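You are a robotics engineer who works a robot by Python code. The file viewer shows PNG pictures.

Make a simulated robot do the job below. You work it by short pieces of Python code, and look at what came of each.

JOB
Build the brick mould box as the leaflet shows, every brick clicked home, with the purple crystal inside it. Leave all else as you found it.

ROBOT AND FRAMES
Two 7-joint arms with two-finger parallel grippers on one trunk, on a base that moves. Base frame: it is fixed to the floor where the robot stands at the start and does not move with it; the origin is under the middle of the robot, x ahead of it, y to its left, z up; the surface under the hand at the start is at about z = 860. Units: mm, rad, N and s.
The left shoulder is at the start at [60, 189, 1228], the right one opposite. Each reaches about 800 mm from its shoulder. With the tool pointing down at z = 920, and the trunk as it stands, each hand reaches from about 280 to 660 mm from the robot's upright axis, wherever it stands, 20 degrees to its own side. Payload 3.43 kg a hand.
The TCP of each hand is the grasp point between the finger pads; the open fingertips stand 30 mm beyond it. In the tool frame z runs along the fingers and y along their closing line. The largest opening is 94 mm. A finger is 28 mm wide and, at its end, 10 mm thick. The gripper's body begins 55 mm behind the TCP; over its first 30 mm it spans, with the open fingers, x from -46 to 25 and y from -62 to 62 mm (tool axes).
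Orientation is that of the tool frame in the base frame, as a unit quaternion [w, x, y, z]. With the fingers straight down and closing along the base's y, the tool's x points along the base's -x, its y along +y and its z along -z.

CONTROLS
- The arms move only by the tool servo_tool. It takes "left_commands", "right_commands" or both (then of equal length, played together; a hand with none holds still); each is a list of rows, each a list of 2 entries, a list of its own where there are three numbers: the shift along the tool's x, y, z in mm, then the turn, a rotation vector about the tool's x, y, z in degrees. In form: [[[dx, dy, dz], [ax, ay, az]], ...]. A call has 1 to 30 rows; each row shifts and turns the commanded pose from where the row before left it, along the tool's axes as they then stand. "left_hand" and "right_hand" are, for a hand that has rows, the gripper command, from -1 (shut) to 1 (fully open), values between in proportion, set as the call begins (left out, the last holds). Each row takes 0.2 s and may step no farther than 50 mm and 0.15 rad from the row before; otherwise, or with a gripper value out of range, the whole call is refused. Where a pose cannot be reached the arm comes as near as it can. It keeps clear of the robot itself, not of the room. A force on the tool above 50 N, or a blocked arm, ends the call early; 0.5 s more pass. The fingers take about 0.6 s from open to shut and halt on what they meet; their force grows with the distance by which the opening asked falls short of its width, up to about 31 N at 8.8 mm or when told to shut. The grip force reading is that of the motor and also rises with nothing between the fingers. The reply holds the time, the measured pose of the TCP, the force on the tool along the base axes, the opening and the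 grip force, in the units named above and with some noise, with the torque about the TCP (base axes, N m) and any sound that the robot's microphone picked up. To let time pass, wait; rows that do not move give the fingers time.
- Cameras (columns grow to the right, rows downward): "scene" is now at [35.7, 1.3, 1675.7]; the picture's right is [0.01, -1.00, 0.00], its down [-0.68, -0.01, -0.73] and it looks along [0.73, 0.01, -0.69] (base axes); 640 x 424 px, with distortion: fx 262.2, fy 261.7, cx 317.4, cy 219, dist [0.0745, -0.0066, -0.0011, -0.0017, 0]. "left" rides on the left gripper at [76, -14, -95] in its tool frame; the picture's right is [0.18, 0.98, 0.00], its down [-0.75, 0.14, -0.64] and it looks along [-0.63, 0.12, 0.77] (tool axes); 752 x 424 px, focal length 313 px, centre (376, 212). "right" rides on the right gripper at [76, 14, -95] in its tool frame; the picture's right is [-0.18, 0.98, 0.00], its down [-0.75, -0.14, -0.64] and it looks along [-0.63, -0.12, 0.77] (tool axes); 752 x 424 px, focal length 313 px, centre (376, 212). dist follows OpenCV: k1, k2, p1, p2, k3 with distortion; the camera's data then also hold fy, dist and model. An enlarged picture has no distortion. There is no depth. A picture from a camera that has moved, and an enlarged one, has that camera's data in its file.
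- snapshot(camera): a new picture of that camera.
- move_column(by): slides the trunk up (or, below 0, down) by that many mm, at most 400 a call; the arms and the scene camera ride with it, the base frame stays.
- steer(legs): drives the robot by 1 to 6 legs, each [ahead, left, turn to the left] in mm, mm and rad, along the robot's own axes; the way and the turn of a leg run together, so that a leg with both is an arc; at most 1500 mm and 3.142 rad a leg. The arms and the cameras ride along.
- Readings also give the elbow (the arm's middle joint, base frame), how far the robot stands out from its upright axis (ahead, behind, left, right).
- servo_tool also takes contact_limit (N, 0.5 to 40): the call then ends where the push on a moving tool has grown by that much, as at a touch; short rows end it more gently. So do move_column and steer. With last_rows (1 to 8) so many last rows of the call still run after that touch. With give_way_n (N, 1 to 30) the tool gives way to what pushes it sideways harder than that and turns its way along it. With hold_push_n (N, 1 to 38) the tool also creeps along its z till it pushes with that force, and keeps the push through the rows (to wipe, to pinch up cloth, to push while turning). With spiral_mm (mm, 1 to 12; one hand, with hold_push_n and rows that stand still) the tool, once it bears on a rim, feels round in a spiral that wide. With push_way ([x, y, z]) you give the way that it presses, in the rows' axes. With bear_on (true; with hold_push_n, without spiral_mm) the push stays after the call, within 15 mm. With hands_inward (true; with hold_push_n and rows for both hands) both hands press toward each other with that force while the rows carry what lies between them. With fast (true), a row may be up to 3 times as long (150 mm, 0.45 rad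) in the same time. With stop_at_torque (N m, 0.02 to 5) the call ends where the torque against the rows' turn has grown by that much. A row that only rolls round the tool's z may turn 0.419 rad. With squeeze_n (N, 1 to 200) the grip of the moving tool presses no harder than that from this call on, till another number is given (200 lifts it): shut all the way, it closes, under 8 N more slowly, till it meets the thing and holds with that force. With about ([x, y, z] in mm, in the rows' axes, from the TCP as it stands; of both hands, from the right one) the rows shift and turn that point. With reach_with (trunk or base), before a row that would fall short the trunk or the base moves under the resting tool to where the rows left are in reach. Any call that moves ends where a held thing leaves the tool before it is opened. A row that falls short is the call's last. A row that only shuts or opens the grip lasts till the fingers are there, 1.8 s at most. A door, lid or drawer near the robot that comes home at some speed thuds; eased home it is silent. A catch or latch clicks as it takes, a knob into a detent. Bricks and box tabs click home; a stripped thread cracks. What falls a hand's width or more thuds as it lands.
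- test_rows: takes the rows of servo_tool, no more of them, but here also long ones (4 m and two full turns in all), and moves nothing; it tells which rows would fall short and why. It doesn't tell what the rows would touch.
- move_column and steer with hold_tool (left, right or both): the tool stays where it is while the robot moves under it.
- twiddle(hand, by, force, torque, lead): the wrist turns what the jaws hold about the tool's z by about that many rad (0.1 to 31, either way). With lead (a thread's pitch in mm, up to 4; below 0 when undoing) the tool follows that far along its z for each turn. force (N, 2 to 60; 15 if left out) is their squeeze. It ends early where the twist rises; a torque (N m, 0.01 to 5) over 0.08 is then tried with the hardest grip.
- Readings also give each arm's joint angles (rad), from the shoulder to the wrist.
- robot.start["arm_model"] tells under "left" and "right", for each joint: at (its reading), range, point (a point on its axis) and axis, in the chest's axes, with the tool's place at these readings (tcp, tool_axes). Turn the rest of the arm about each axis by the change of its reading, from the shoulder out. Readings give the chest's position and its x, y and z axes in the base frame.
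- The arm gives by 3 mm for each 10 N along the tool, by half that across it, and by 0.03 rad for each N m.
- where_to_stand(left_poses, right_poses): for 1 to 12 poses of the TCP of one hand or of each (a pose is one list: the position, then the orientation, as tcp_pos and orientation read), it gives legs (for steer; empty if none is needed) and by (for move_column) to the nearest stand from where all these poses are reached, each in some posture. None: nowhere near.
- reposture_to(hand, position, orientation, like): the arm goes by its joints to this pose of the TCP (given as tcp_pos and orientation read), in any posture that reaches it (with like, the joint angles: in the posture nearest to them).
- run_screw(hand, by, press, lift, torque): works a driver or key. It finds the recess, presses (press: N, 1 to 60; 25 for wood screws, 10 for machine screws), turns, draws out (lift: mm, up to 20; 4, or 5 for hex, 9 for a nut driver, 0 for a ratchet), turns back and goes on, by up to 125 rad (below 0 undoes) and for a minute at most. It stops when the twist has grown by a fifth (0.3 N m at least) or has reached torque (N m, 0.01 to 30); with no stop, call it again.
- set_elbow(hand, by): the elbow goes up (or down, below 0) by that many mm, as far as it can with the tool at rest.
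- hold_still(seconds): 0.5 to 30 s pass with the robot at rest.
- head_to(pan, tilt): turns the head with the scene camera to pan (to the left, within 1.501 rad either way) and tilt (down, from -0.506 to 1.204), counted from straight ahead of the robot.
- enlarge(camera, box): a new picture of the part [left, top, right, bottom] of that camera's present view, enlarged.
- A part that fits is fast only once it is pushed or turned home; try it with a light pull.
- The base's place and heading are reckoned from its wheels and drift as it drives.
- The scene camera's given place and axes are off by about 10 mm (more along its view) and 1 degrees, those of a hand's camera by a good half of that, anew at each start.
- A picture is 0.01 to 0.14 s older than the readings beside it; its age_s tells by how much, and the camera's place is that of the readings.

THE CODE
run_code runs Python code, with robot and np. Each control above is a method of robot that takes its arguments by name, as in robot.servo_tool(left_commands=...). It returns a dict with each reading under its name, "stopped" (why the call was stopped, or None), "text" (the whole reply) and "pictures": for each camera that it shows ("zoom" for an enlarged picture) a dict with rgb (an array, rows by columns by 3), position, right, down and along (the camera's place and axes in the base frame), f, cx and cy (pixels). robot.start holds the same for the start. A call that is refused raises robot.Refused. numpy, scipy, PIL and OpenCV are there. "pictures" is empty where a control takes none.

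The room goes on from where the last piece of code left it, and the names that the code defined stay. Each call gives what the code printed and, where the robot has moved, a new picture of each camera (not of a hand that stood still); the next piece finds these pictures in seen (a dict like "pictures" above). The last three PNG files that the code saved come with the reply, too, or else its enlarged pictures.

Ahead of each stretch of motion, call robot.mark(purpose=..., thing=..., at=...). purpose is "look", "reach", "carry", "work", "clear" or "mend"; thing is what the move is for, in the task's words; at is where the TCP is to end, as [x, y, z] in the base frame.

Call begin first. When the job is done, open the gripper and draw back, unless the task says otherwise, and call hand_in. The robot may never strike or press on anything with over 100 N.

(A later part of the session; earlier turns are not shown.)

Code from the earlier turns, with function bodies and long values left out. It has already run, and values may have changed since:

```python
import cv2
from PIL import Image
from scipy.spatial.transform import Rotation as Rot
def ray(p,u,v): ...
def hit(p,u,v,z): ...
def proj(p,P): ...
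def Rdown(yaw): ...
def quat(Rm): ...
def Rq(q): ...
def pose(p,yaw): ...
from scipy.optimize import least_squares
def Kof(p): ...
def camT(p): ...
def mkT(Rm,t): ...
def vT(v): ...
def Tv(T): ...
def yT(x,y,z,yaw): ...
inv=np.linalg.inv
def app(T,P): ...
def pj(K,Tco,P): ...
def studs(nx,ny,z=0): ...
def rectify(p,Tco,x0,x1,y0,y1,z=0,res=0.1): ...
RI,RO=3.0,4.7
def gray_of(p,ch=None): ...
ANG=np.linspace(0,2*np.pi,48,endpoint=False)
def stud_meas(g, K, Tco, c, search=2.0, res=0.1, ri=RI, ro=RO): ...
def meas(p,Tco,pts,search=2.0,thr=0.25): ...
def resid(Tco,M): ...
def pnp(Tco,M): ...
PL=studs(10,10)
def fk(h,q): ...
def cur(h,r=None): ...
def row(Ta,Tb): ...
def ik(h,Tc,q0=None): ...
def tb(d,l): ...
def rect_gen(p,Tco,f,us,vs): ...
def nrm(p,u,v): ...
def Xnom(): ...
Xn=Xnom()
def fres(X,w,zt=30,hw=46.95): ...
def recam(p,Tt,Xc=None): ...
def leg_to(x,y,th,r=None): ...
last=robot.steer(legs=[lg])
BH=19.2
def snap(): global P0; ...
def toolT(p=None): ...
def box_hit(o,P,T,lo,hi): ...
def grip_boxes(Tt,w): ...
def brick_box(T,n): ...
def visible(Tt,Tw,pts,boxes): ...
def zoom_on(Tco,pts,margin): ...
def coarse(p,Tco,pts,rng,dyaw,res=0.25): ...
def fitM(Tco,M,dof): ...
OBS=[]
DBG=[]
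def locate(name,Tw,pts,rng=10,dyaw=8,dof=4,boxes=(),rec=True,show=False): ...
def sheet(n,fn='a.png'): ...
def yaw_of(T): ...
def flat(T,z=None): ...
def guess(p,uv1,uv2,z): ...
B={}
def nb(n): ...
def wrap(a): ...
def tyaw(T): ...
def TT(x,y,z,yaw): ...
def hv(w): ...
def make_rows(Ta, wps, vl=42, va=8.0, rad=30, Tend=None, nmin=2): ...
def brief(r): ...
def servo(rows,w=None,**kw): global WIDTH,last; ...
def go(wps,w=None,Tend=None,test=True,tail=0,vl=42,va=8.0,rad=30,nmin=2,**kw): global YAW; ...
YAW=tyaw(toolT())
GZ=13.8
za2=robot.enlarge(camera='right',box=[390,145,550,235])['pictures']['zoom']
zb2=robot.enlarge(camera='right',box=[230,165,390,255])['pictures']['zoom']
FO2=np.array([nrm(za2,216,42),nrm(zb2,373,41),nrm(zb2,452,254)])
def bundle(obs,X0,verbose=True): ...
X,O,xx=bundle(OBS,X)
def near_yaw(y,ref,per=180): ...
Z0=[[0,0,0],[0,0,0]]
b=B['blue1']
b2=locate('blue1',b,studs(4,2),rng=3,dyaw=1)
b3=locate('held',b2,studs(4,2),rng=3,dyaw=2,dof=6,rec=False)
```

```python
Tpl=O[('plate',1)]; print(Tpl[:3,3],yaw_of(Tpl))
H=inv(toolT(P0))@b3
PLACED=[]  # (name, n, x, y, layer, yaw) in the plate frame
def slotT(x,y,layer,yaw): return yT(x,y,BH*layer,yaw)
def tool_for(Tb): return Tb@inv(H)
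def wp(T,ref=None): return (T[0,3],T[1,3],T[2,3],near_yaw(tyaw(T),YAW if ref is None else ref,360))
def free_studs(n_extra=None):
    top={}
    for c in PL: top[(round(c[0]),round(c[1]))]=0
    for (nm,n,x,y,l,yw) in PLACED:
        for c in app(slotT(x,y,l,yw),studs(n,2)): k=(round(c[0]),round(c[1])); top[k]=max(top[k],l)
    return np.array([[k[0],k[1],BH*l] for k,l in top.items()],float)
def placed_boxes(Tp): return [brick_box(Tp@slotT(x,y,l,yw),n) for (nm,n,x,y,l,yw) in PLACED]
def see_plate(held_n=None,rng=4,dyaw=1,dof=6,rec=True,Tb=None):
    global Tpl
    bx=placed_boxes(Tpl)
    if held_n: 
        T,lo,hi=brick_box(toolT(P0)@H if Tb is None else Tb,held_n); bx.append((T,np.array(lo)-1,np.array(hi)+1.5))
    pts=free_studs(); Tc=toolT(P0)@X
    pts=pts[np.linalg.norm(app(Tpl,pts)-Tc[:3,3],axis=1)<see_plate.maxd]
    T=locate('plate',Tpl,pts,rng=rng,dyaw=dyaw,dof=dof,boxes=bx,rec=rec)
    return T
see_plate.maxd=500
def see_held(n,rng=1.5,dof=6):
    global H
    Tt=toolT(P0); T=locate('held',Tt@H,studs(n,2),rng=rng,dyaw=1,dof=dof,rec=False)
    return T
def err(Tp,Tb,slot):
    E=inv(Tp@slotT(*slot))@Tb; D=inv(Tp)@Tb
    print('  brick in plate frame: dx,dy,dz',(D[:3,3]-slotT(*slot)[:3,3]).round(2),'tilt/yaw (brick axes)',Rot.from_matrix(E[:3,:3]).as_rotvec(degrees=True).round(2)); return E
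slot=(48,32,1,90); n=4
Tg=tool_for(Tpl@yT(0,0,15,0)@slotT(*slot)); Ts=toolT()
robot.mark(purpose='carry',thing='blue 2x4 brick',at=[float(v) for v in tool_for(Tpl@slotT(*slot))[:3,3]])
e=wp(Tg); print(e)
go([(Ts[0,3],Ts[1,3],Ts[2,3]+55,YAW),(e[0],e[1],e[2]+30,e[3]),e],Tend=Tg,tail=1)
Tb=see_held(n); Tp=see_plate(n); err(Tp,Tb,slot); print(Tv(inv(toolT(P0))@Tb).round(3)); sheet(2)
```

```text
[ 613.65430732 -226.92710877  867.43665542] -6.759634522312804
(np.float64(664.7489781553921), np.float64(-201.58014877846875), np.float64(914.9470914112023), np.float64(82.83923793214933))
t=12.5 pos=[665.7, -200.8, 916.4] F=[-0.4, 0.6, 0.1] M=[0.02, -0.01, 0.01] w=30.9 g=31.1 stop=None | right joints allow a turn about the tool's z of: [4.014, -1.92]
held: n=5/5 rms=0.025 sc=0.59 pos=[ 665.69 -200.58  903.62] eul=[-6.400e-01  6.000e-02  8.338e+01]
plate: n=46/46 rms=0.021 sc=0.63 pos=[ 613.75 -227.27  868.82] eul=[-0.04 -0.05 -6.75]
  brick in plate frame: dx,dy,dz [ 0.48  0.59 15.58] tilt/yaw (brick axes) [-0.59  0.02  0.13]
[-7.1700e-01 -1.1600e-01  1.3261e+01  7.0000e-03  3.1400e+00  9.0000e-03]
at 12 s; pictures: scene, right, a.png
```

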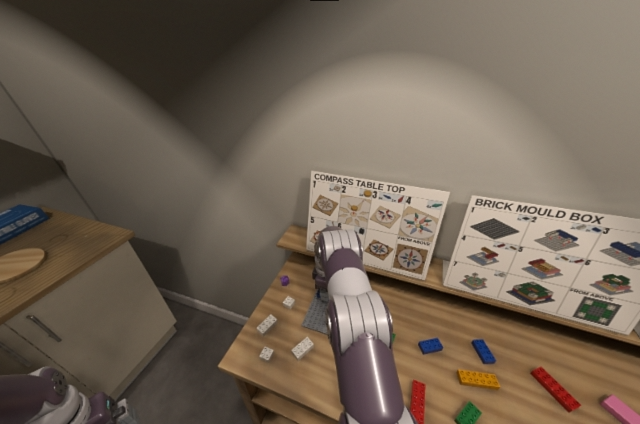

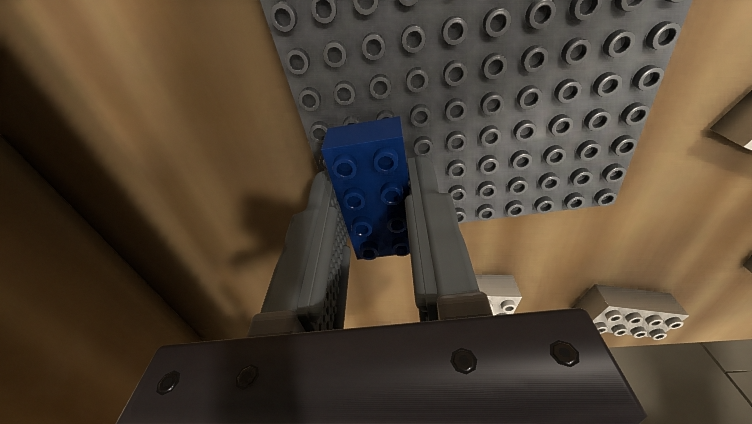

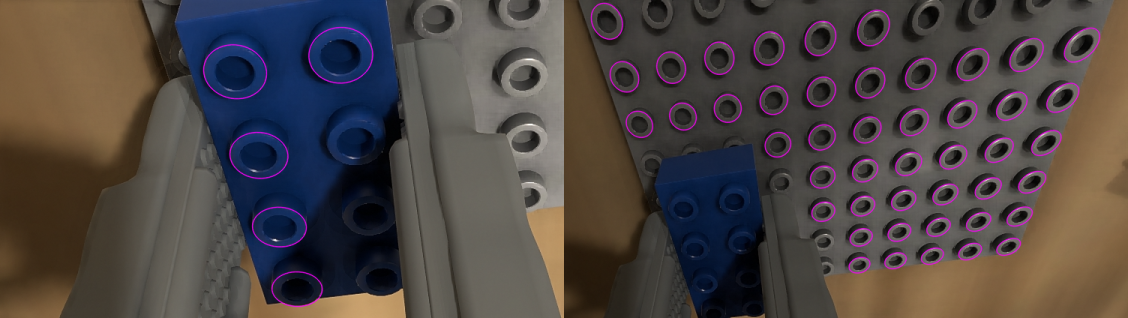

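```python
def grip_boxes(Tt,w):
    h=w/2; Bx=[]
    for s in (1,-1):
        for (x0,x1,y0,y1,z0,z1) in ((-14.3,14.3,h-0.3,h+10.5,5,30.3),(-14.3,14.3,h-0.3,h+15.5,-45,7),(9,14,h-2.6,h,-42,6),(-14,-9,h-2.6,h,-42,6),(-14.5,14.5,h-1,h+19,-60,-35)):
            Bx.append((Tt,[x0,min(s*y0,s*y1),z0],[x1,max(s*y0,s*y1),z1]))
    return Bx
def fitM(Tco,M,dof):
    idx={3:[0,1,5],4:[0,1,2,5],5:[0,1,2,4,5],6:[0,1,2,3,4,5]}[dof]
    def full(v): w=np.zeros(6); w[idx]=v; return w
    s=least_squares(lambda v:resid(Tco@vT(full(v)),M),np.zeros(dof),loss='soft_l1',f_scale=0.08,x_scale=np.array([1,1,1,.01,.01,.01])[idx])
    return Tco@vT(full(s.x)),np.hypot(*s.fun.reshape(-1,2).T)
HR=np.diag([-1.,1,-1])
def see_held(n,rng=1.5,dof=5,upd=True):
    global H
    Tt=toolT(P0); T=locate('held',Tt@mkT(HR,H[:3,3]),studs(n,2),rng=rng,dyaw=1,dof=dof,rec=False)
    Hn=inv(Tt)@T; print('  in tool',Hn[:3,3].round(2),Rot.from_matrix(HR.T@Hn[:3,:3]).as_rotvec(degrees=True).round(2))
    if upd: H=Hn
    return T
Tb=see_held(n); err(Tp,Tb,slot)
Tg=tool_for(Tp@yT(0,0,6.5,0)@slotT(*slot))
go([wp(Tg)],Tend=Tg,vl=8,tail=1)
Tb=see_held(n); Tp=see_plate(n); err(Tp,Tb,slot); sheet(2)
```

```text
held: n=6/6 rms=0.034 sc=0.59 pos=[ 665.78 -200.41  903.41] eul=[-0.33 -0.18 83.4 ]
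  in tool [-0.9  -0.19 13.47] [-0.   -0.33  0.28]
  brick in plate frame: dx,dy,dz [ 0.55  0.77 15.38] tilt/yaw (brick axes) [-0.27 -0.23  0.15]
t=14.0 pos=[665.2, -199.6, 908.2] F=[-0.2, -0.1, 0.2] M=[-0.02, 0.01, 0.0] w=30.9 g=31.0 stop=None | right joints allow a turn about the tool's z of: [4.014, -1.92]
held: n=6/6 rms=0.038 sc=0.60 pos=[ 664.67 -200.3   894.81] eul=[2.200e-01 7.000e-02 8.328e+01]
  in tool [-0.92 -0.2  13.49] [ 0.   -0.33  0.29]
plate: n=46/46 rms=0.022 sc=0.63 pos=[ 613.98 -227.44  868.08] eul=[-0.12 -0.04 -6.79]
  brick in plate frame: dx,dy,dz [-0.85  0.88  7.58] tilt/yaw (brick axes) [ 0.26 -0.05  0.07]
at 14 s; pictures: scene, right, a.png
```

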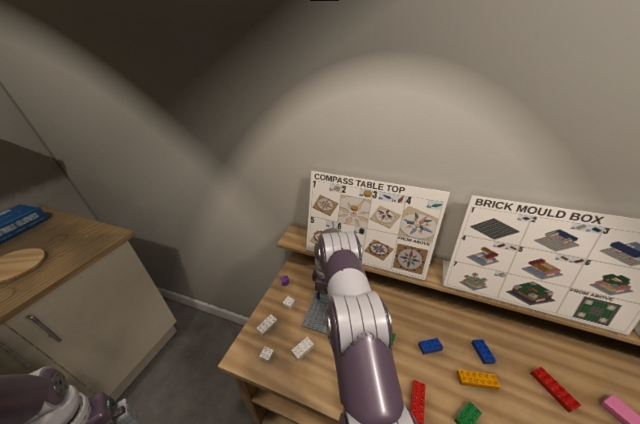

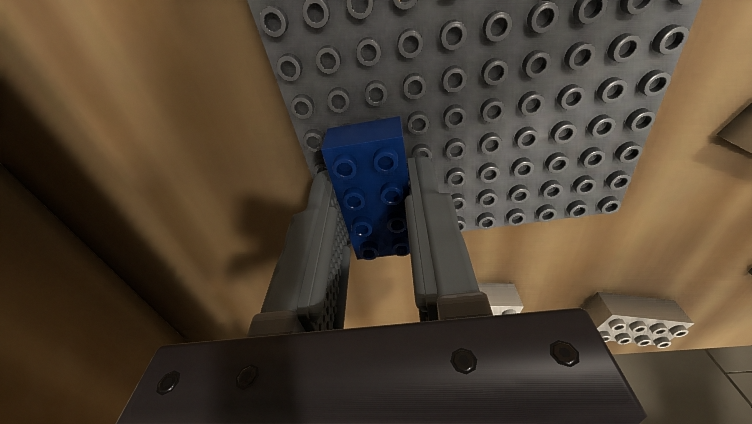

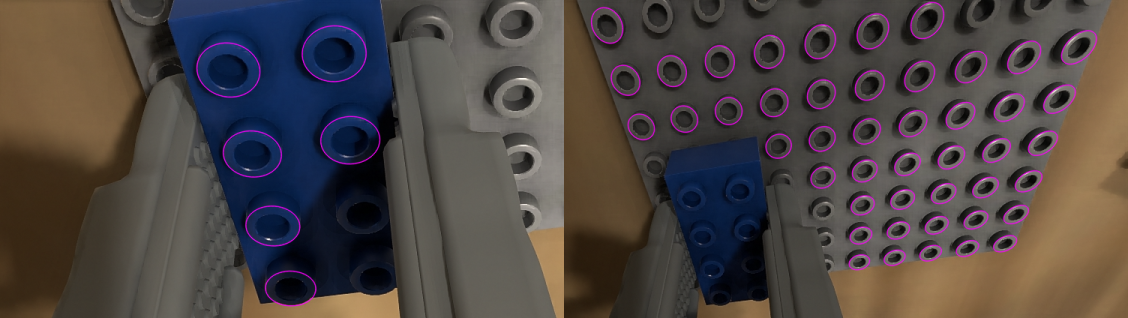

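```python
Tg=tool_for(Tp@yT(0,0,5.0,0)@slotT(*slot)); print(make_rows(toolT(),[wp(Tg)],8,8,30,Tg))
go([wp(Tg)],Tend=Tg,vl=8,tail=1)
Tb=see_held(n); Tp=see_plate(n); err(Tp,Tb,slot); print(last['right_joint angles'],last['chest position'])
```

```text
[[[0.42651648065984205, -0.4022831425992308, 1.2880294671248294], [0.13088938043688642, 0.024872405520745704, 0.03580934350858191]], [[0.4257065141520968, -0.399605759893916, 1.2891303827556158], [0.130904810500599, 0.02479106805526604, 0.03580934378079861]]]
t=15.0 pos=[665.1, -201.5, 904.6] F=[0.3, 0.1, 0.6] M=[-0.02, 0.01, 0.02] w=30.9 g=30.6 stop=None | right joints allow a turn about the tool's z of: [4.014, -1.92]
held: n=6/6 rms=0.036 sc=0.60 pos=[ 665.18 -201.82  891.43] eul=[-0.2   0.43 83.31]
  in tool [-0.91 -0.2  13.48] [ 0.   -0.36  0.31]
plate: n=46/47 rms=0.027 sc=0.63 pos=[ 613.46 -228.15  867.07] eul=[-0.17  0.06 -6.77]
  brick in plate frame: dx,dy,dz [0.23 0.17 5.3 ] tilt/yaw (brick axes) [-0.26  0.26  0.08]
[0.51, 1.152, 0.195, 1.098, -0.019, 0.698, -1.093] [4.7, -290.7, 1232.1]
at 15 s; pictures: scene, 167_zoom.png, 168_zoom.png
```

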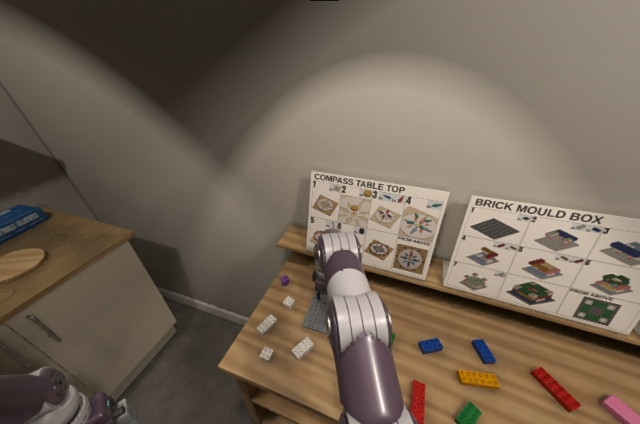

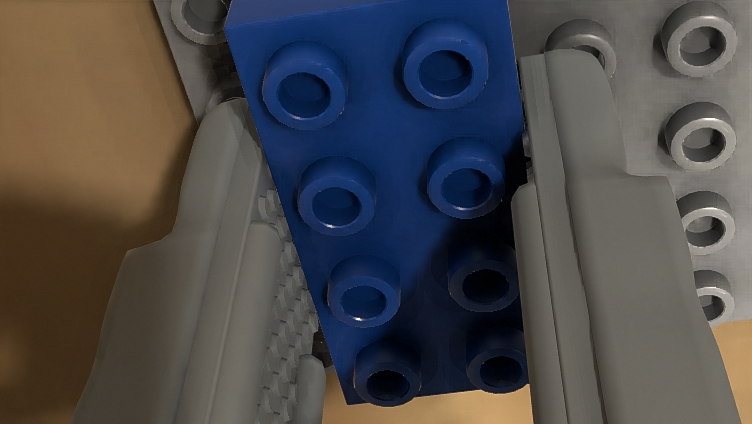

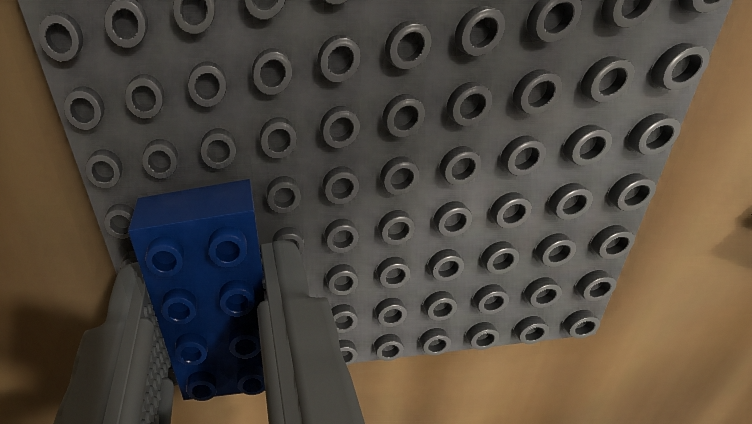

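```python
robot.mark(purpose='work',thing='blue 2x4 brick',at=[float(v) for v in tool_for(Tp@slotT(*slot))[:3,3]])
servo([Z0]*5,hold_push_n=22)
Tb=see_held(n,upd=False,rng=3); Tp=see_plate(n); err(Tp,Tb,slot); sheet(2)
```

```text
t=16.3 pos=[666.0, -201.1, 901.6] F=[-0.8, -2.4, 18.5] M=[-0.03, 0.09, 0.0] w=30.9 g=31.4 stop=None | right_mean force: [-1.25, -1.83, 12.98] | right joints allow a turn about the tool's z of: [4.014, -1.92]
held: n=6/6 rms=0.039 sc=0.60 pos=[ 665.12 -201.61  886.91] eul=[-0.44  0.3  83.13]
  in tool [-0.89 -0.21 13.43] [ 0.   -0.36  0.26]
plate: n=46/47 rms=0.028 sc=0.62 pos=[ 613.86 -227.87  867.13] eul=[-0.06  0.08 -6.91]
  brick in plate frame: dx,dy,dz [-0.3   0.22  0.68] tilt/yaw (brick axes) [-0.52  0.24  0.04]
at 16 s; pictures: scene, right, a.png
```

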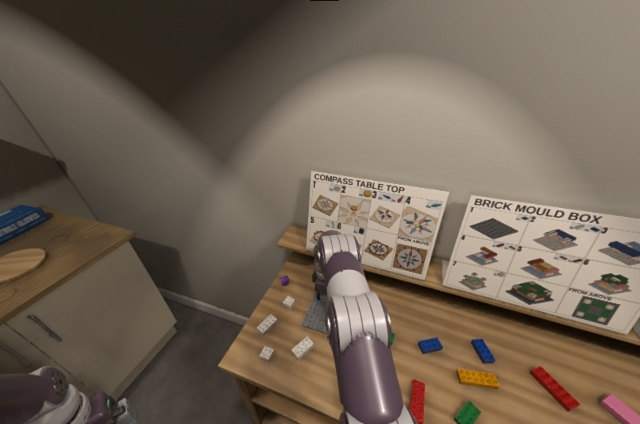

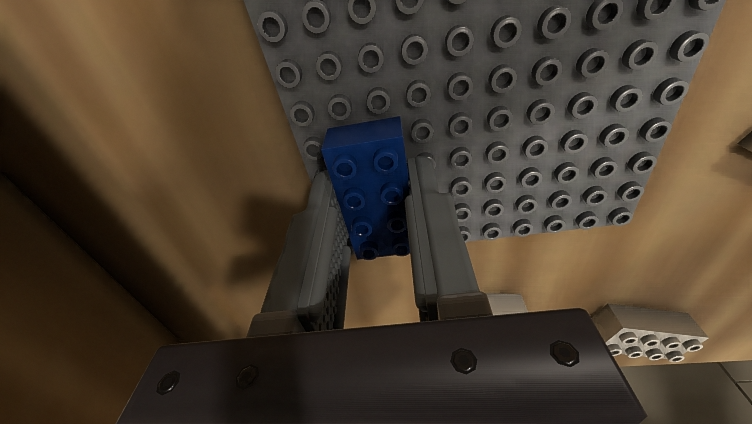

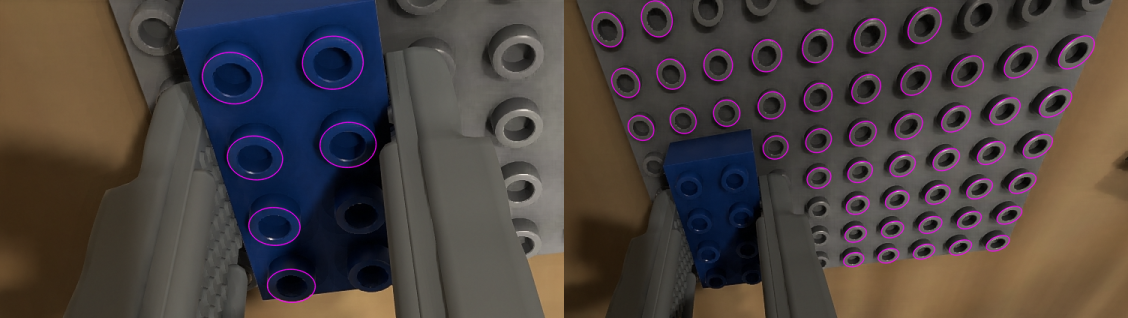

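```python
servo([Z0]*5,hold_push_n=33); print(last['text'])
Tb=see_held(n,upd=False,rng=3); Tp=see_plate(n); err(Tp,Tb,slot); sheet(2)
```

```text
t=17.4 pos=[666.0, -201.4, 901.2] F=[-2.6, -5.0, 33.0] M=[0.21, 0.3, -0.06] w=30.9 g=31.0 stop=None | right_mean force: [-1.79, -4.46, 29.42] | right joints allow a turn about the tool's z of: [4.014, -1.92] | heard: click
clock: 17.4
left_tcp_pos: [142.0, 141.9, 1040.2]
left_orientation: [0.0, -0.414, 0.91, -0.001]
left_wrist_force: [0.3, -0.1, 0.9]
left_mean force: [0.05, 0.09, 0.13]
left_ft_torque: [0.02, -0.03, -0.01]
left_width: 93.9
left_grip_force: 0.0
left_joint angles: [-0.026, 0.356, 0.466, 1.801, 0.0, 0.52, 0.026]
left_elbow: [30.6, 23.3, 1461.1]
right_tcp_pos: [666.0, -201.4, 901.2]
right_orientation: [0.001, -0.663, 0.749, -0.003]
right_wrist_force: [-2.6, -5.0, 33.0]
right_mean force: [-1.79, -4.46, 29.42]
right_ft_torque: [0.21, 0.3, -0.06]
right_width: 30.9
right_grip_force: 31.0
right_joint angles: [0.513, 1.187, 0.187, 1.065, -0.007, 0.702, -1.105]
right_elbow: [476.4, -267.9, 1286.2]
right joints allow a turn about the tool's z of: [4.014, -1.92]
trunk travel left (down, up): [-800.0, 190.0]
robot x, y, heading: [4.5, -289.1, 0.856]
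stands out: [557.0, 263.0, 258.0, 493.0]
chest position: [1.2, -292.9, 1232.3]
chest axes: [[0.6576, 0.7534, 0.0018], [-0.7534, 0.6576, -0.0014], [-0.0022, -0.0004, 1.0]]
head pan, tilt: [-0.648, 0.651]
heard: click
held: n=6/6 rms=0.037 sc=0.60 pos=[ 665.44 -201.99  886.13] eul=[-0.48 -0.24 83.2 ]
  in tool [-0.88 -0.21 13.43] [ 0.   -0.36  0.27]
plate: n=47/47 rms=0.025 sc=0.63 pos=[ 614.22 -228.11  866.6 ] eul=[-0.09 -0.05 -6.85]
  brick in plate frame: dx,dy,dz [-0.25  0.02  0.34] tilt/yaw (brick axes) [-0.42 -0.32  0.05]
at 17 s; pictures: scene, a.png
```

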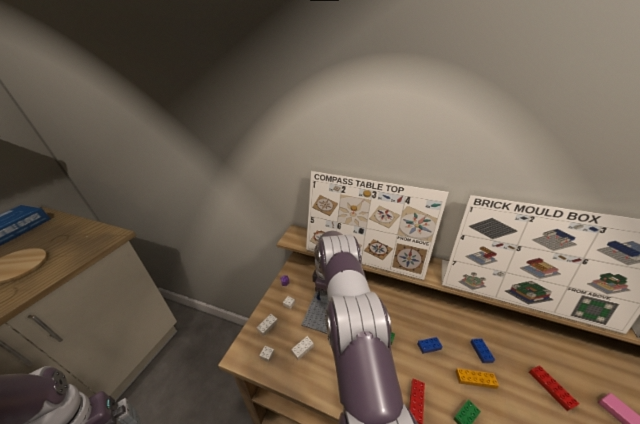

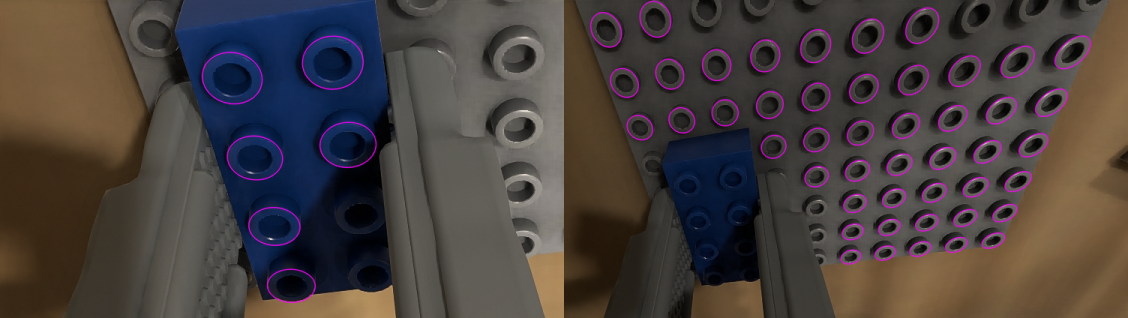

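```python
PLACED.append(('blue1',4,*slot))
robot.mark(purpose='clear',thing='blue 2x4 brick',at=[666.,-201.,950.])
servo([[[0,0,-2],[0,0,0]]])
print(last['chest position'])
```

```text
t=18.1 pos=[667.5, -199.9, 902.0] F=[2.7, -0.6, 28.6] M=[-0.27, 0.42, -0.05] w=30.8 g=31.2 stop=None | right joints allow a turn about the tool's z of: [4.014, -1.92]
[1.9, -290.8, 1231.4]
at 18 s; pictures: scene
```

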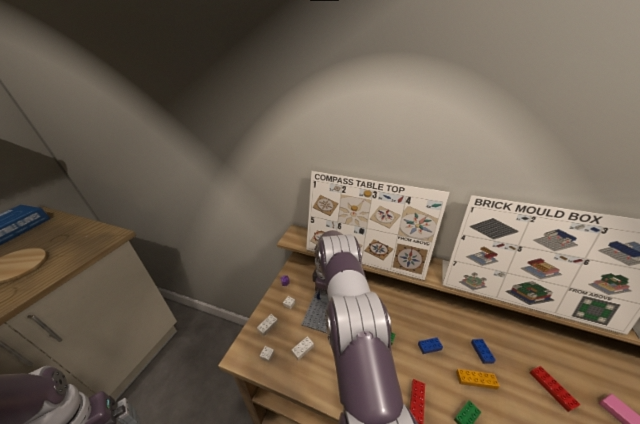

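```python
servo([[[0,0,-6],[0,0,0]],[[0,0,-5],[0,0,0]]])
Tb=see_held(n,upd=False,rng=3); Tp=see_plate(n); err(Tp,Tb,slot)
```

```text
t=18.8 pos=[665.7, -199.1, 900.5] F=[1.2, 2.1, 7.0] M=[-0.16, 0.14, -0.09] w=30.9 g=30.7 stop=None | right joints allow a turn about the tool's z of: [4.014, -1.92]
held: n=6/6 rms=0.037 sc=0.60 pos=[ 666.64 -200.33  887.59] eul=[-0.4  -0.3  83.26]
  in tool [-0.89 -0.23 13.43] [-0.   -0.37  0.26]
plate: n=47/47 rms=0.025 sc=0.63 pos=[ 615.44 -226.51  868.1 ] eul=[-0.09 -0.01 -6.74]
  brick in plate frame: dx,dy,dz [-0.22 -0.02  0.33] tilt/yaw (brick axes) [-0.39 -0.39 -0.  ]
at 19 s; pictures: scene, 185_zoom.png, 186_zoom.png
```

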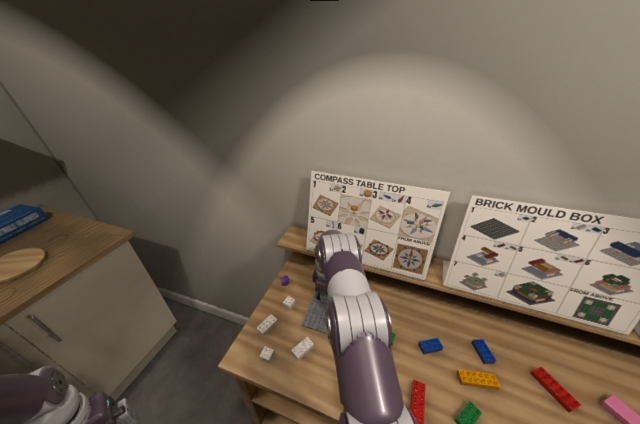

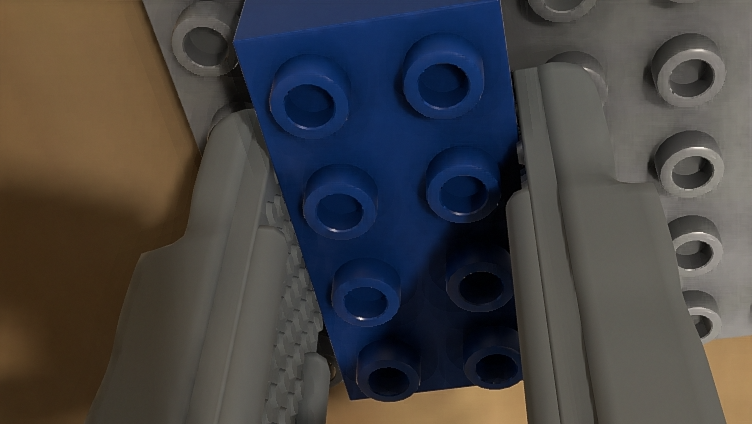

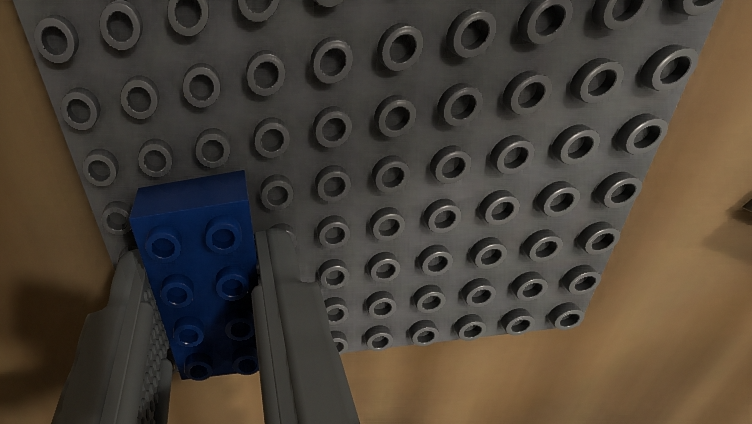

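```python
def scene_map(x0,x1,y0,y1,z,res=1.0,C=None):
    ps=robot.snapshot(camera='scene')['pictures']['scene']
    xs=np.arange(x1,x0,-res); ys=np.arange(y1,y0,-res); Yg,Xg=np.meshgrid(ys,xs); Pw=np.stack([Xg,Yg,np.full_like(Xg,z)],-1)
    if C is not None: Pw=app(C,Pw)
    uv0=proj(ps,Pw.reshape(-1,3)).reshape(*Xg.shape,2); out=np.zeros((*Xg.shape,3),np.uint8); tiles=[]
    for l in range(0,640,160):
        for t in range(0,424,106):
            m=(uv0[...,0]>=l)&(uv0[...,0]<l+160)&(uv0[...,1]>=t)&(uv0[...,1]<t+106)
            if m.sum()<50: continue
            p=robot.enlarge(camera='scene',box=[max(l-10,0),max(t-7,0),min(l+170,640),min(t+113,424)])['pictures']['zoom']; tiles.append(p)
            uv=pj(Kof(p),inv(camT(p)),Pw).astype(np.float32); im=cv2.remap(p['rgb'],uv[...,0],uv[...,1],cv2.INTER_LINEAR); out[m]=im[m]
    im=np.clip(out*1.4,0,255).astype(np.uint8)
    for x in range(int(np.ceil(x0/100))*100,int(x1),100): cv2.line(im,(0,int((x1-x)/res)),(im.shape[1],int((x1-x)/res)),(255,255,255),1); cv2.putText(im,str(x),(2,int((x1-x)/res)-3),0,0.45,(255,255,255))
    for y in range(int(np.ceil(y0/100))*100,int(y1),100): cv2.line(im,(int((y1-y)/res),0),(int((y1-y)/res),im.shape[0]),(255,255,255),1); cv2.putText(im,str(y),(int((y1-y)/res)+2,12),0,0.45,(255,255,255))
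    return im,tiles
im,tiles=scene_map(200,850,-1100,100,880.4); Image.fromarray(im).save('a.png')
for k,v in O.items(): print(k,v[:2,3].round(1),round(yaw_of(v),1))
```

```text
('blue1', 1) [ 409.7 -253.4] 10.5
('gr2', 1) [ 566.8 -412.9] 72.8
('or1', 1) [ 470.  -377.1] 73.7
('plate', 0) [ 610.5 -205.4] -4.8
('plate', 1) [ 613.7 -226.9] -6.8
('w22a', 1) [618.3 -70.7] 71.8
('w22b', 1) [427.6 -61.1] 80.6
('w24a', 1) [519.2 -25.2] 153.6
('w24b', 1) [ 468.  -164.8] 144.0
at 19 s; pictures: a.png
```

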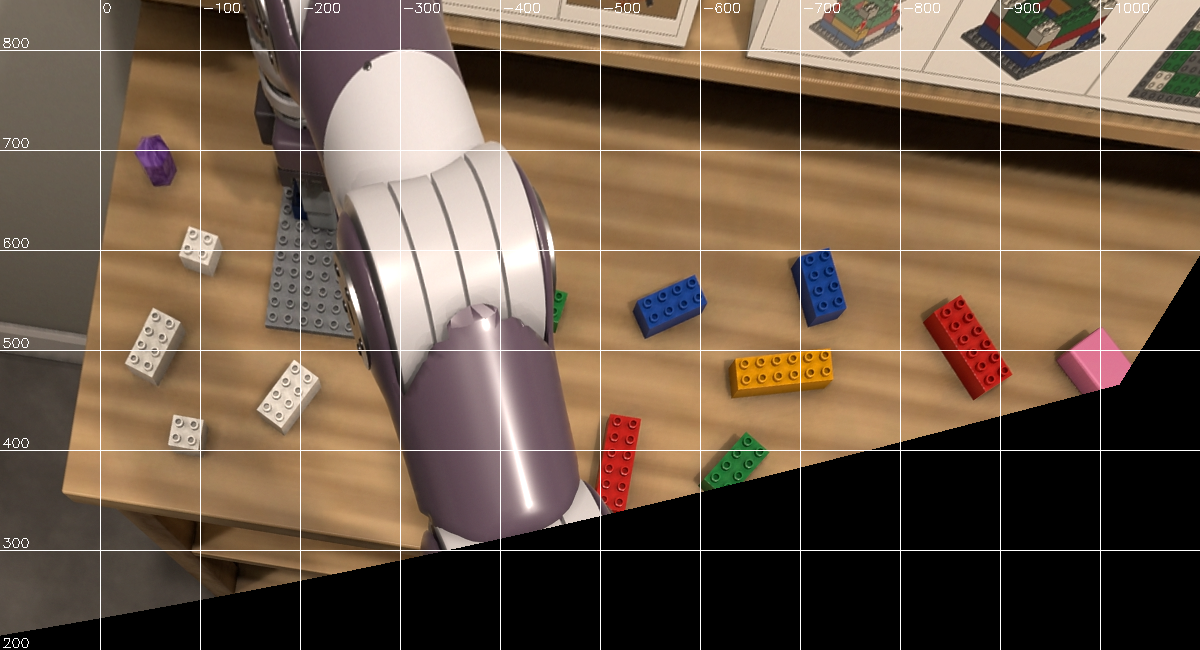

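```python
def scene_loc(Tw,n,rng=12,dyaw=12,C=np.eye(4)):
    ps=robot.snapshot(camera='scene')['pictures']['scene']; Tn=inv(C)@Tw
    u,v=proj(ps,Tn[:3,3])[0]; l=int(np.clip(u-45,0,550)); t=int(np.clip(v-30,0,364))
    p=robot.enlarge(camera='scene',box=[l,t,l+90,t+60])['pictures']['zoom']
    Tc=C@camT(p); pts=studs(n,2); Tco=coarse(p,inv(Tc)@Tw,pts,rng,dyaw); M=meas(p,Tco,pts,1.5,0.15); Tco,e=fitM(Tco,M,3)
    im=p['rgb'].copy()
    for c in pts:
        uv=pj(Kof(p),Tco,c+RO*np.stack([np.cos(ANG),np.sin(ANG),0*ANG],1)); cv2.polylines(im,[(uv*16).astype(np.int32)],True,(255,0,255),1,cv2.LINE_AA,4)
    DBG.append(im); return Tc@Tco,M,camT(p),e
ZB=880.4
for k in ('w22a','w22b','w24a','w24b','or1','gr2'): B[k]=O[(k,1)]
Ms=[]
for k,(x,y) in dict(w22a=(606,-99),w22b=(420,-86),w24a=(510,-52),w24b=(458,-188)).items():
    T,M,Tc,e=scene_loc(yT(x,y,ZB,yaw_of(B[k])),nb(k),6,3); print(k,T[:2,3].round(1),round(yaw_of(T),1),len(M),e.mean().round(2)); Ms.append((B[k],M,Tc))
def fC(v): return np.concatenate([resid(inv(Tc@vT(v))@T,M)/0.5 for T,M,Tc in Ms]+[v/[10,10,15,.018,.018,.018]])
sC=least_squares(fC,np.zeros(6),x_scale=[1,1,1,.001,.001,.001]); print(sC.x.round(4),np.abs(sC.fun).max())
SCV=vT(sC.x); Cs=Tc@SCV@inv(Tc)
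for k,(x,y,yw) in dict(blue3=(546,-572,-63),blue2=(568,-722,14),or2=(481,-685,-86),red2=(507,-872,29),red1=(388,-519,-7),gr1=(384,-636,-43)).items():
    T0=yT(x,y,ZB,yw); d=T0[:3,3]-Tc[:3,3]; o=app(Cs,Tc[:3,3]); d=Cs[:3,:3]@d; P=o+d*(ZB-o[2])/d[2]
    T,M,_,e=scene_loc(yT(P[0],P[1],ZB,yw),nb(k),7,10,Cs); B[k]=flat(T); print(k,T[:3,3].round(1),round(yaw_of(T),1),len(M),e.mean().round(2))
sheet(6)
```

```text
w22a [606.9 -97.3] 71.0 4 0.14
w22b [419.6 -84.4] 79.6 4 0.2
w24a [509.9 -51. ] 152.8 8 0.31
w24b [ 458.6 -186.6] 143.1 8 0.27
[ 5.0547e+00 -9.2113e+00 -2.0728e+00  5.7000e-03 -2.6600e-02  4.2000e-03] 1.4797468318537381
blue3 [ 564.2 -552.8  880.4] -65.2 8 0.05
blue2 [ 584.9 -703.3  880.4] 17.0 8 0.08
or2 [ 497.2 -666.3  880.4] -83.4 12 0.05
red2 [ 524.6 -853.6  880.4] 33.5 12 0.04
red1 [ 401.  -501.1  880.4] -8.9 12 0.04
gr1 [ 399.4 -620.4  880.4] -40.8 7 0.02
at 19 s; pictures: a.png
```

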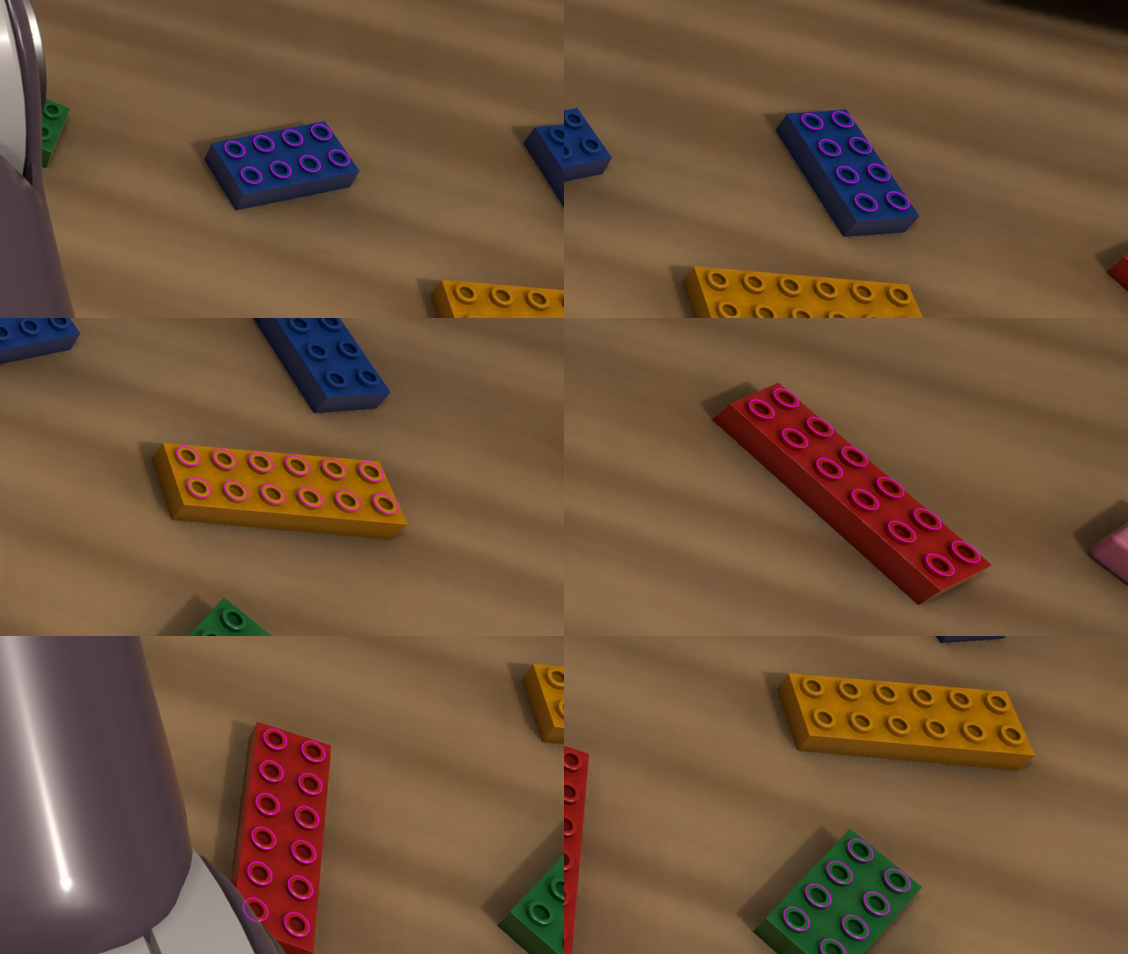

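```python
servo([[[0,0,-3],[0,0,0]]],w=56)
Tp=see_plate(None); Tb=locate('seated',Tp@slotT(*slot),studs(4,2),rng=1,dyaw=0.5,dof=6,rec=False); err(Tp,Tb,slot)
def grasp_pose(b,yaw,off=0,gz=None):
    p=app(b,[off,0,0]); return (p[0],p[1],b[2,3]+(GZ if gz is None else gz),near_yaw(yaw_of(b),yaw,90 if grasp_pose.sq else 180))
grasp_pose.sq=False
def reach(name,thing,yaw,off=0,zt=None,w=56,hov=35,gz=None,up=None):
    g=grasp_pose(B[name],yaw,off,gz); Ts=toolT(); zt=zt or max(Ts[2,3]+50,g[2]+hov+25)
    robot.mark(purpose='reach',thing=thing,at=[float(v) for v in g[:3]])
    go([(Ts[0,3],Ts[1,3],zt,YAW),(g[0],g[1],min(zt,g[2]+hov+(up or 40)),g[3]),(g[0],g[1],g[2]+hov,g[3])],w=w,tail=1)
    B[name]=locate(name,B[name],studs(nb(name),2),rng=10,dyaw=5); return B[name]
reach('blue3','blue 2x4 brick',115)
for k in ('blue2','or2','red1','gr1','gr2','or1'): locate(k,B[k],studs(nb(k),2),rng=7,dyaw=3)
see_plate(None)
```

```text
t=19.6 pos=[666.1, -201.4, 901.0] F=[-0.5, 1.0, 2.0] M=[0.05, 0.07, 0.06] w=55.8 g=0.2 stop=None | right joints allow a turn about the tool's z of: [4.014, -1.92]
plate: n=42/51 rms=0.052 sc=0.62 pos=[ 618.45 -228.19  867.2 ] eul=[-0.08 -0.02 -6.13]
seated: n=4/8 rms=0.029 sc=0.63 pos=[ 669.47 -201.26  886.49] eul=[-1.09 -0.22 83.8 ]
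  brick in plate frame: dx,dy,dz [-0.14  0.19  0.12] tilt/yaw (brick axes) [-1.07 -0.3  -0.07]
t=22.7 pos=[563.4, -552.6, 930.4] F=[-0.5, 0.8, -0.3] M=[0.04, -0.02, 0.02] w=55.8 g=0.1 stop=None | right joints allow a turn about the tool's z of: [5.411, -0.524]
blue3: n=8/8 rms=0.033 sc=0.62 pos=[ 562.57 -553.02  879.82] eul=[  0.   -0.  -65.3]
blue2 not visible
or2: n=2/2 rms=0.043 sc=0.55 pos=[ 495.55 -666.09  880.4 ] eul=[  0.    -0.   -83.69]
red1: n=10/10 rms=0.026 sc=0.63 pos=[ 399.07 -500.55  879.34] eul=[-0.    0.   -8.97]
gr1: n=3/3 rms=0.082 sc=0.64 pos=[ 398.68 -620.36  880.4 ] eul=[ -0.     0.   -40.69]
gr2: n=5/5 rms=0.018 sc=0.65 pos=[ 565.19 -413.36  880.12] eul=[ 0.    0.   72.66]
or1 not visible
plate not visible
at 23 s; pictures: scene, right, 226_zoom.png, 227_zoom.png, 228_zoom.png
```

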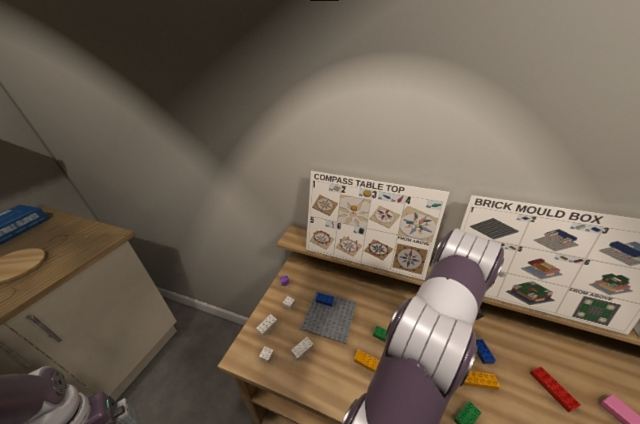

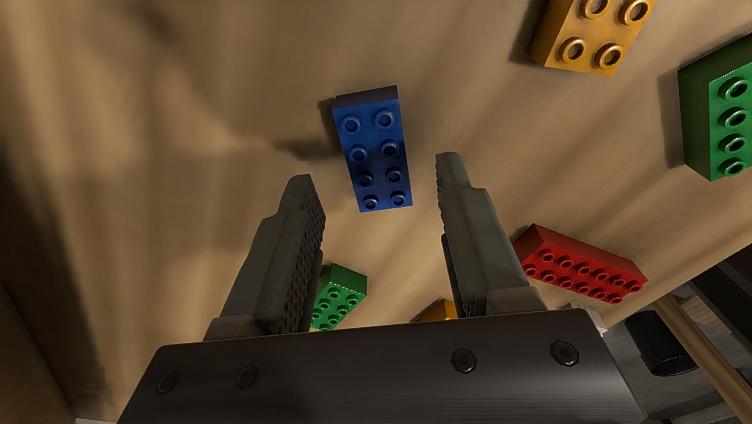

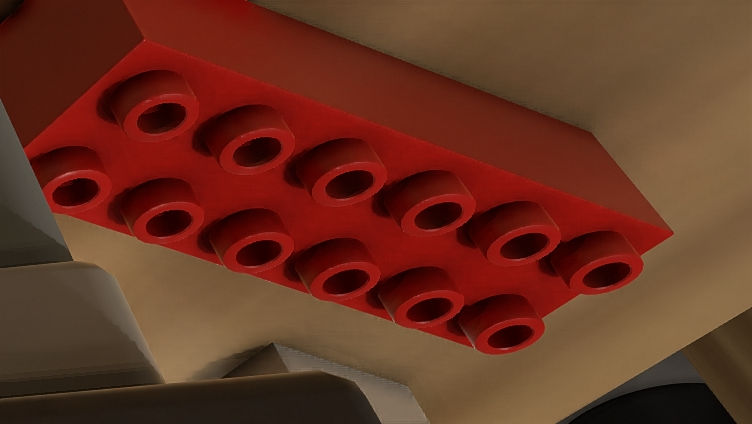

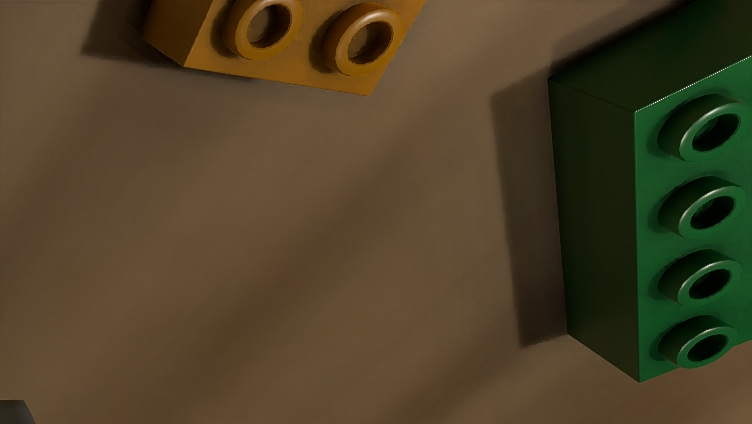

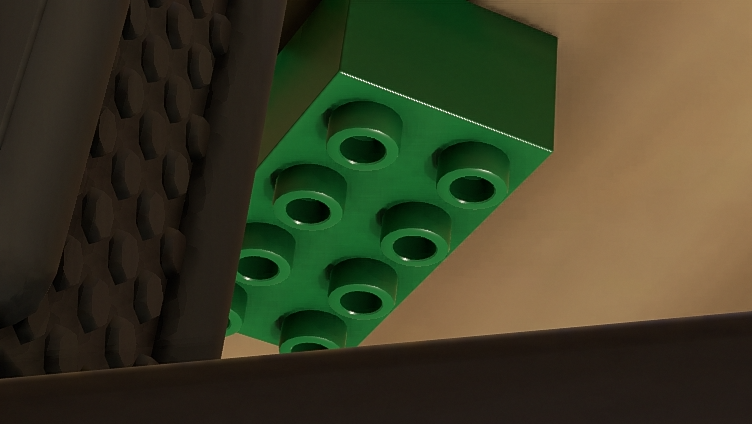

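```python
Image.fromarray(np.vstack([DBG[-7],DBG[-6]])).save('a.png')
T,M,_,e=scene_loc(Tpl@slotT(*slot),4,8,3,Cs); print(T[:3,3],yaw_of(T),len(M),(Tpl@slotT(*slot))[:3,3])
Image.fromarray(DBG[-1]).save('b.png')
```

```text
[ 670.53989448 -200.85169219  886.63665542] 83.79472106499004 4 [ 665.08718419 -200.79936151  886.63665542]
at 23 s; pictures: a.png, b.png
```

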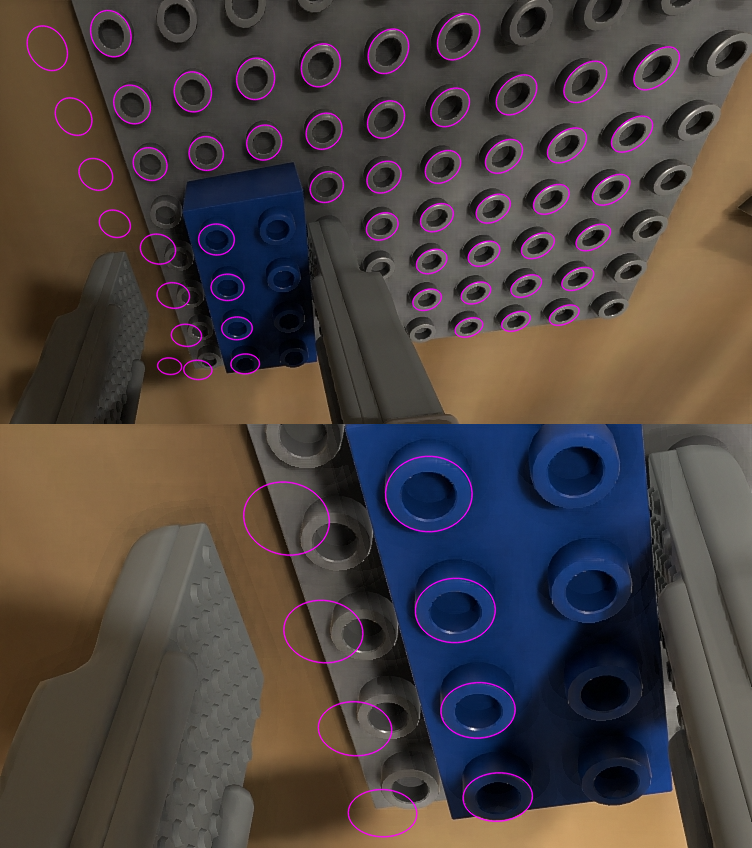

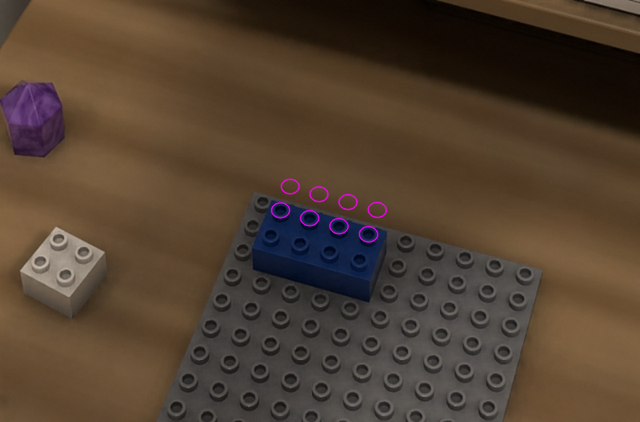

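```python
for o in OBS:
    if o['name']=='plate' and o['stand']==1:
        D=inv(o['T'])@o['Tt']; print(D[:3,3].round(2),Rot.from_matrix(D[:3,:3]@Rdown(tyaw(D)).T).as_rotvec(degrees=True).round(2),len(o['M']))
```

```text
[-288.54   23.25  232.39] [0.18 0.19 0.  ] 53
[-199.92  -50.17   73.19] [ 0.35 -0.07  0.  ] 27
[48.3  31.89 48.05] [-0.11 -0.27  0.  ] 46
[47.   32.03 40.27] [-0.28  0.26 -0.  ] 46
[47.97 31.4  37.99] [-0.62 -0.26  0.  ] 46
[47.37 31.47 33.32] [-0.6  -0.52  0.  ] 46
[47.44 31.15 32.97] [-0.04 -0.42  0.  ] 47
[47.46 31.09 32.95] [ 0.02 -0.39 -0.  ] 47
[42.88 30.79 32.72] [-0.29  0.07 -0.  ] 42
at 23 s; pictures: none, as the robot has not moved
```

```python
bad=[o for o in OBS if o['name']=='plate'][-1]; Tpl=flat(bad['T'],867.4)@yT(-16,0,0,0); OBS[:]=[o for o in OBS if o is not bad]; print(Tpl[:3,3])
GZ=17.3; TIP=32.7
def grip(name,yaw=None,off=0,gz=None,tol=3.0):
    global H
    n=nb(name); g=grasp_pose(B[name],YAW,off,gz)
    go([g],vl=20,tail=1 if tol<2 else 0)
    b=locate(name,B[name],studs(n,2),rng=4,dyaw=1,rec=False); g=grasp_pose(b,YAW,off,gz); d=np.array(g[:3])-toolT(P0)[:3,3]
    print('  grasp error',(toolT(P0)[:3,:3].T@d).round(2))
    if np.abs(d).max()>tol: go([g],vl=8,tail=1); b=locate(name,b,studs(n,2),rng=3,dyaw=1,rec=False)
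    Tt=toolT(P0); c=app(inv(Tt),b[:3,3]); H=mkT(HR,[c[0],0,c[2]])
    servo([Z0],w=0); see_held(n,rng=2)
def carry(name,thing,slot,yaw,away=(0,0),dz=27,zt=None):
    # slot yaw is chosen so that the tool ends near the given yaw
    global Tp,Tb,Tpl
    n=nb(name); Ts=toolT(); Tg=tool_for(Tpl@yT(away[0],away[1],dz,0)@slotT(*slot)); e=wp(Tg,yaw); assert abs(e[3]-yaw)<25,(e,yaw)
    robot.mark(purpose='carry',thing=thing,at=[float(v) for v in tool_for(Tpl@slotT(*slot))[:3,3]])
    zt=zt or e[2]+30
    go([(Ts[0,3],Ts[1,3],max(Ts[2,3]+55,zt-15),YAW),(e[0],e[1],zt,e[3]),e],tail=1)
    return check(n,slot,rng=5)
def check(n,slot,rng=3,upd=True):
    global Tp,Tb,Tpl
    Tb=see_held(n,upd=upd,rng=1.5 if upd else 3); Tp=see_plate(n,rng=rng,Tb=Tb,rec=False); err(Tp,Tb,slot); Tpl=flat(Tp)
    return (inv(Tp)@Tb)[:3,3]-slotT(*slot)[:3,3]
def lower(slot,dz,away=(0,0),via=None,vl=10):
    Tg=tool_for(Tp@yT(away[0],away[1],dz,0)@slotT(*slot)); Tt=toolT(P0)
    # half gain on tilt: the wrist overshoots small corrections
    rv=Rot.from_matrix(Tt[:3,:3].T@Tg[:3,:3]).as_rotvec(); rv[:2]*=0.4; Rg=Tt[:3,:3]@Rot.from_rotvec(rv).as_matrix()
    pb=(Tg@H)[:3,3]; Tg=mkT(Rg,pb-Rg@H[:3,3]); W=[wp(Tg)]
    if via is not None:
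        d=Tp[:3,:3]@np.array([via[0]-away[0],via[1]-away[1],via[2]-dz]); W=[(W[0][0]+d[0],W[0][1]+d[1],W[0][2]+d[2],W[0][3])]+W
    go(W,Tend=Tg,vl=vl,tail=1,rad=3)
grip('blue3')
slot=(48,-32,1,90)
carry('blue3','blue 2x4 brick',slot,83,away=(0,-1.5)); sheet(2)
```

```text
[ 602.53955179 -226.48066363  867.4       ]
t=23.7 pos=[563.9, -552.2, 897.8] F=[0.3, -1.1, 0.4] M=[0.0, 0.01, -0.01] w=55.8 g=0.0 stop=None | right joints allow a turn about the tool's z of: [5.411, -0.524]
blue3: n=8/8 rms=0.040 sc=0.62 pos=[ 562.39 -553.02  880.55] eul=[  0.     0.   -65.29]
  grasp error [-0.95  0.63 -0.25]
t=24.7 pos=[563.8, -552.7, 897.8] F=[1.3, 0.6, -0.1] M=[0.01, 0.01, 0.0] w=30.6 g=31.1 stop=None | right_mean force: [-0.05, -0.13, 0.04] | right joints allow a turn about the tool's z of: [5.411, -0.524]
held: n=6/6 rms=0.023 sc=0.62 pos=[ 563.92 -553.87  881.85] eul=[4.0000e-02 6.0000e-02 1.1493e+02]
  in tool [-1.29 -0.13 16.16] [-0.    0.08 -0.03]
t=27.3 pos=[646.1, -264.6, 929.4] F=[0.0, -0.1, 0.0] M=[-0.04, -0.04, 0.02] w=30.6 g=31.2 stop=None | right joints allow a turn about the tool's z of: [4.189, -1.745]
held: n=6/6 rms=0.054 sc=0.61 pos=[ 645.84 -263.75  914.58] eul=[-1.900e-01  2.000e-02  8.365e+01]
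  in tool [-1.35 -0.2  16.34] [ 0.   -0.15 -0.05]
plate: n=60/60 rms=0.039 sc=0.60 pos=[ 602.66 -226.84  868.17] eul=[-0.09 -0.1  -6.27]
  brick in plate frame: dx,dy,dz [-0.97 -0.04 27.09] tilt/yaw (brick axes) [-0.09 -0.07 -0.09]
at 27 s; pictures: scene, right, a.png
```

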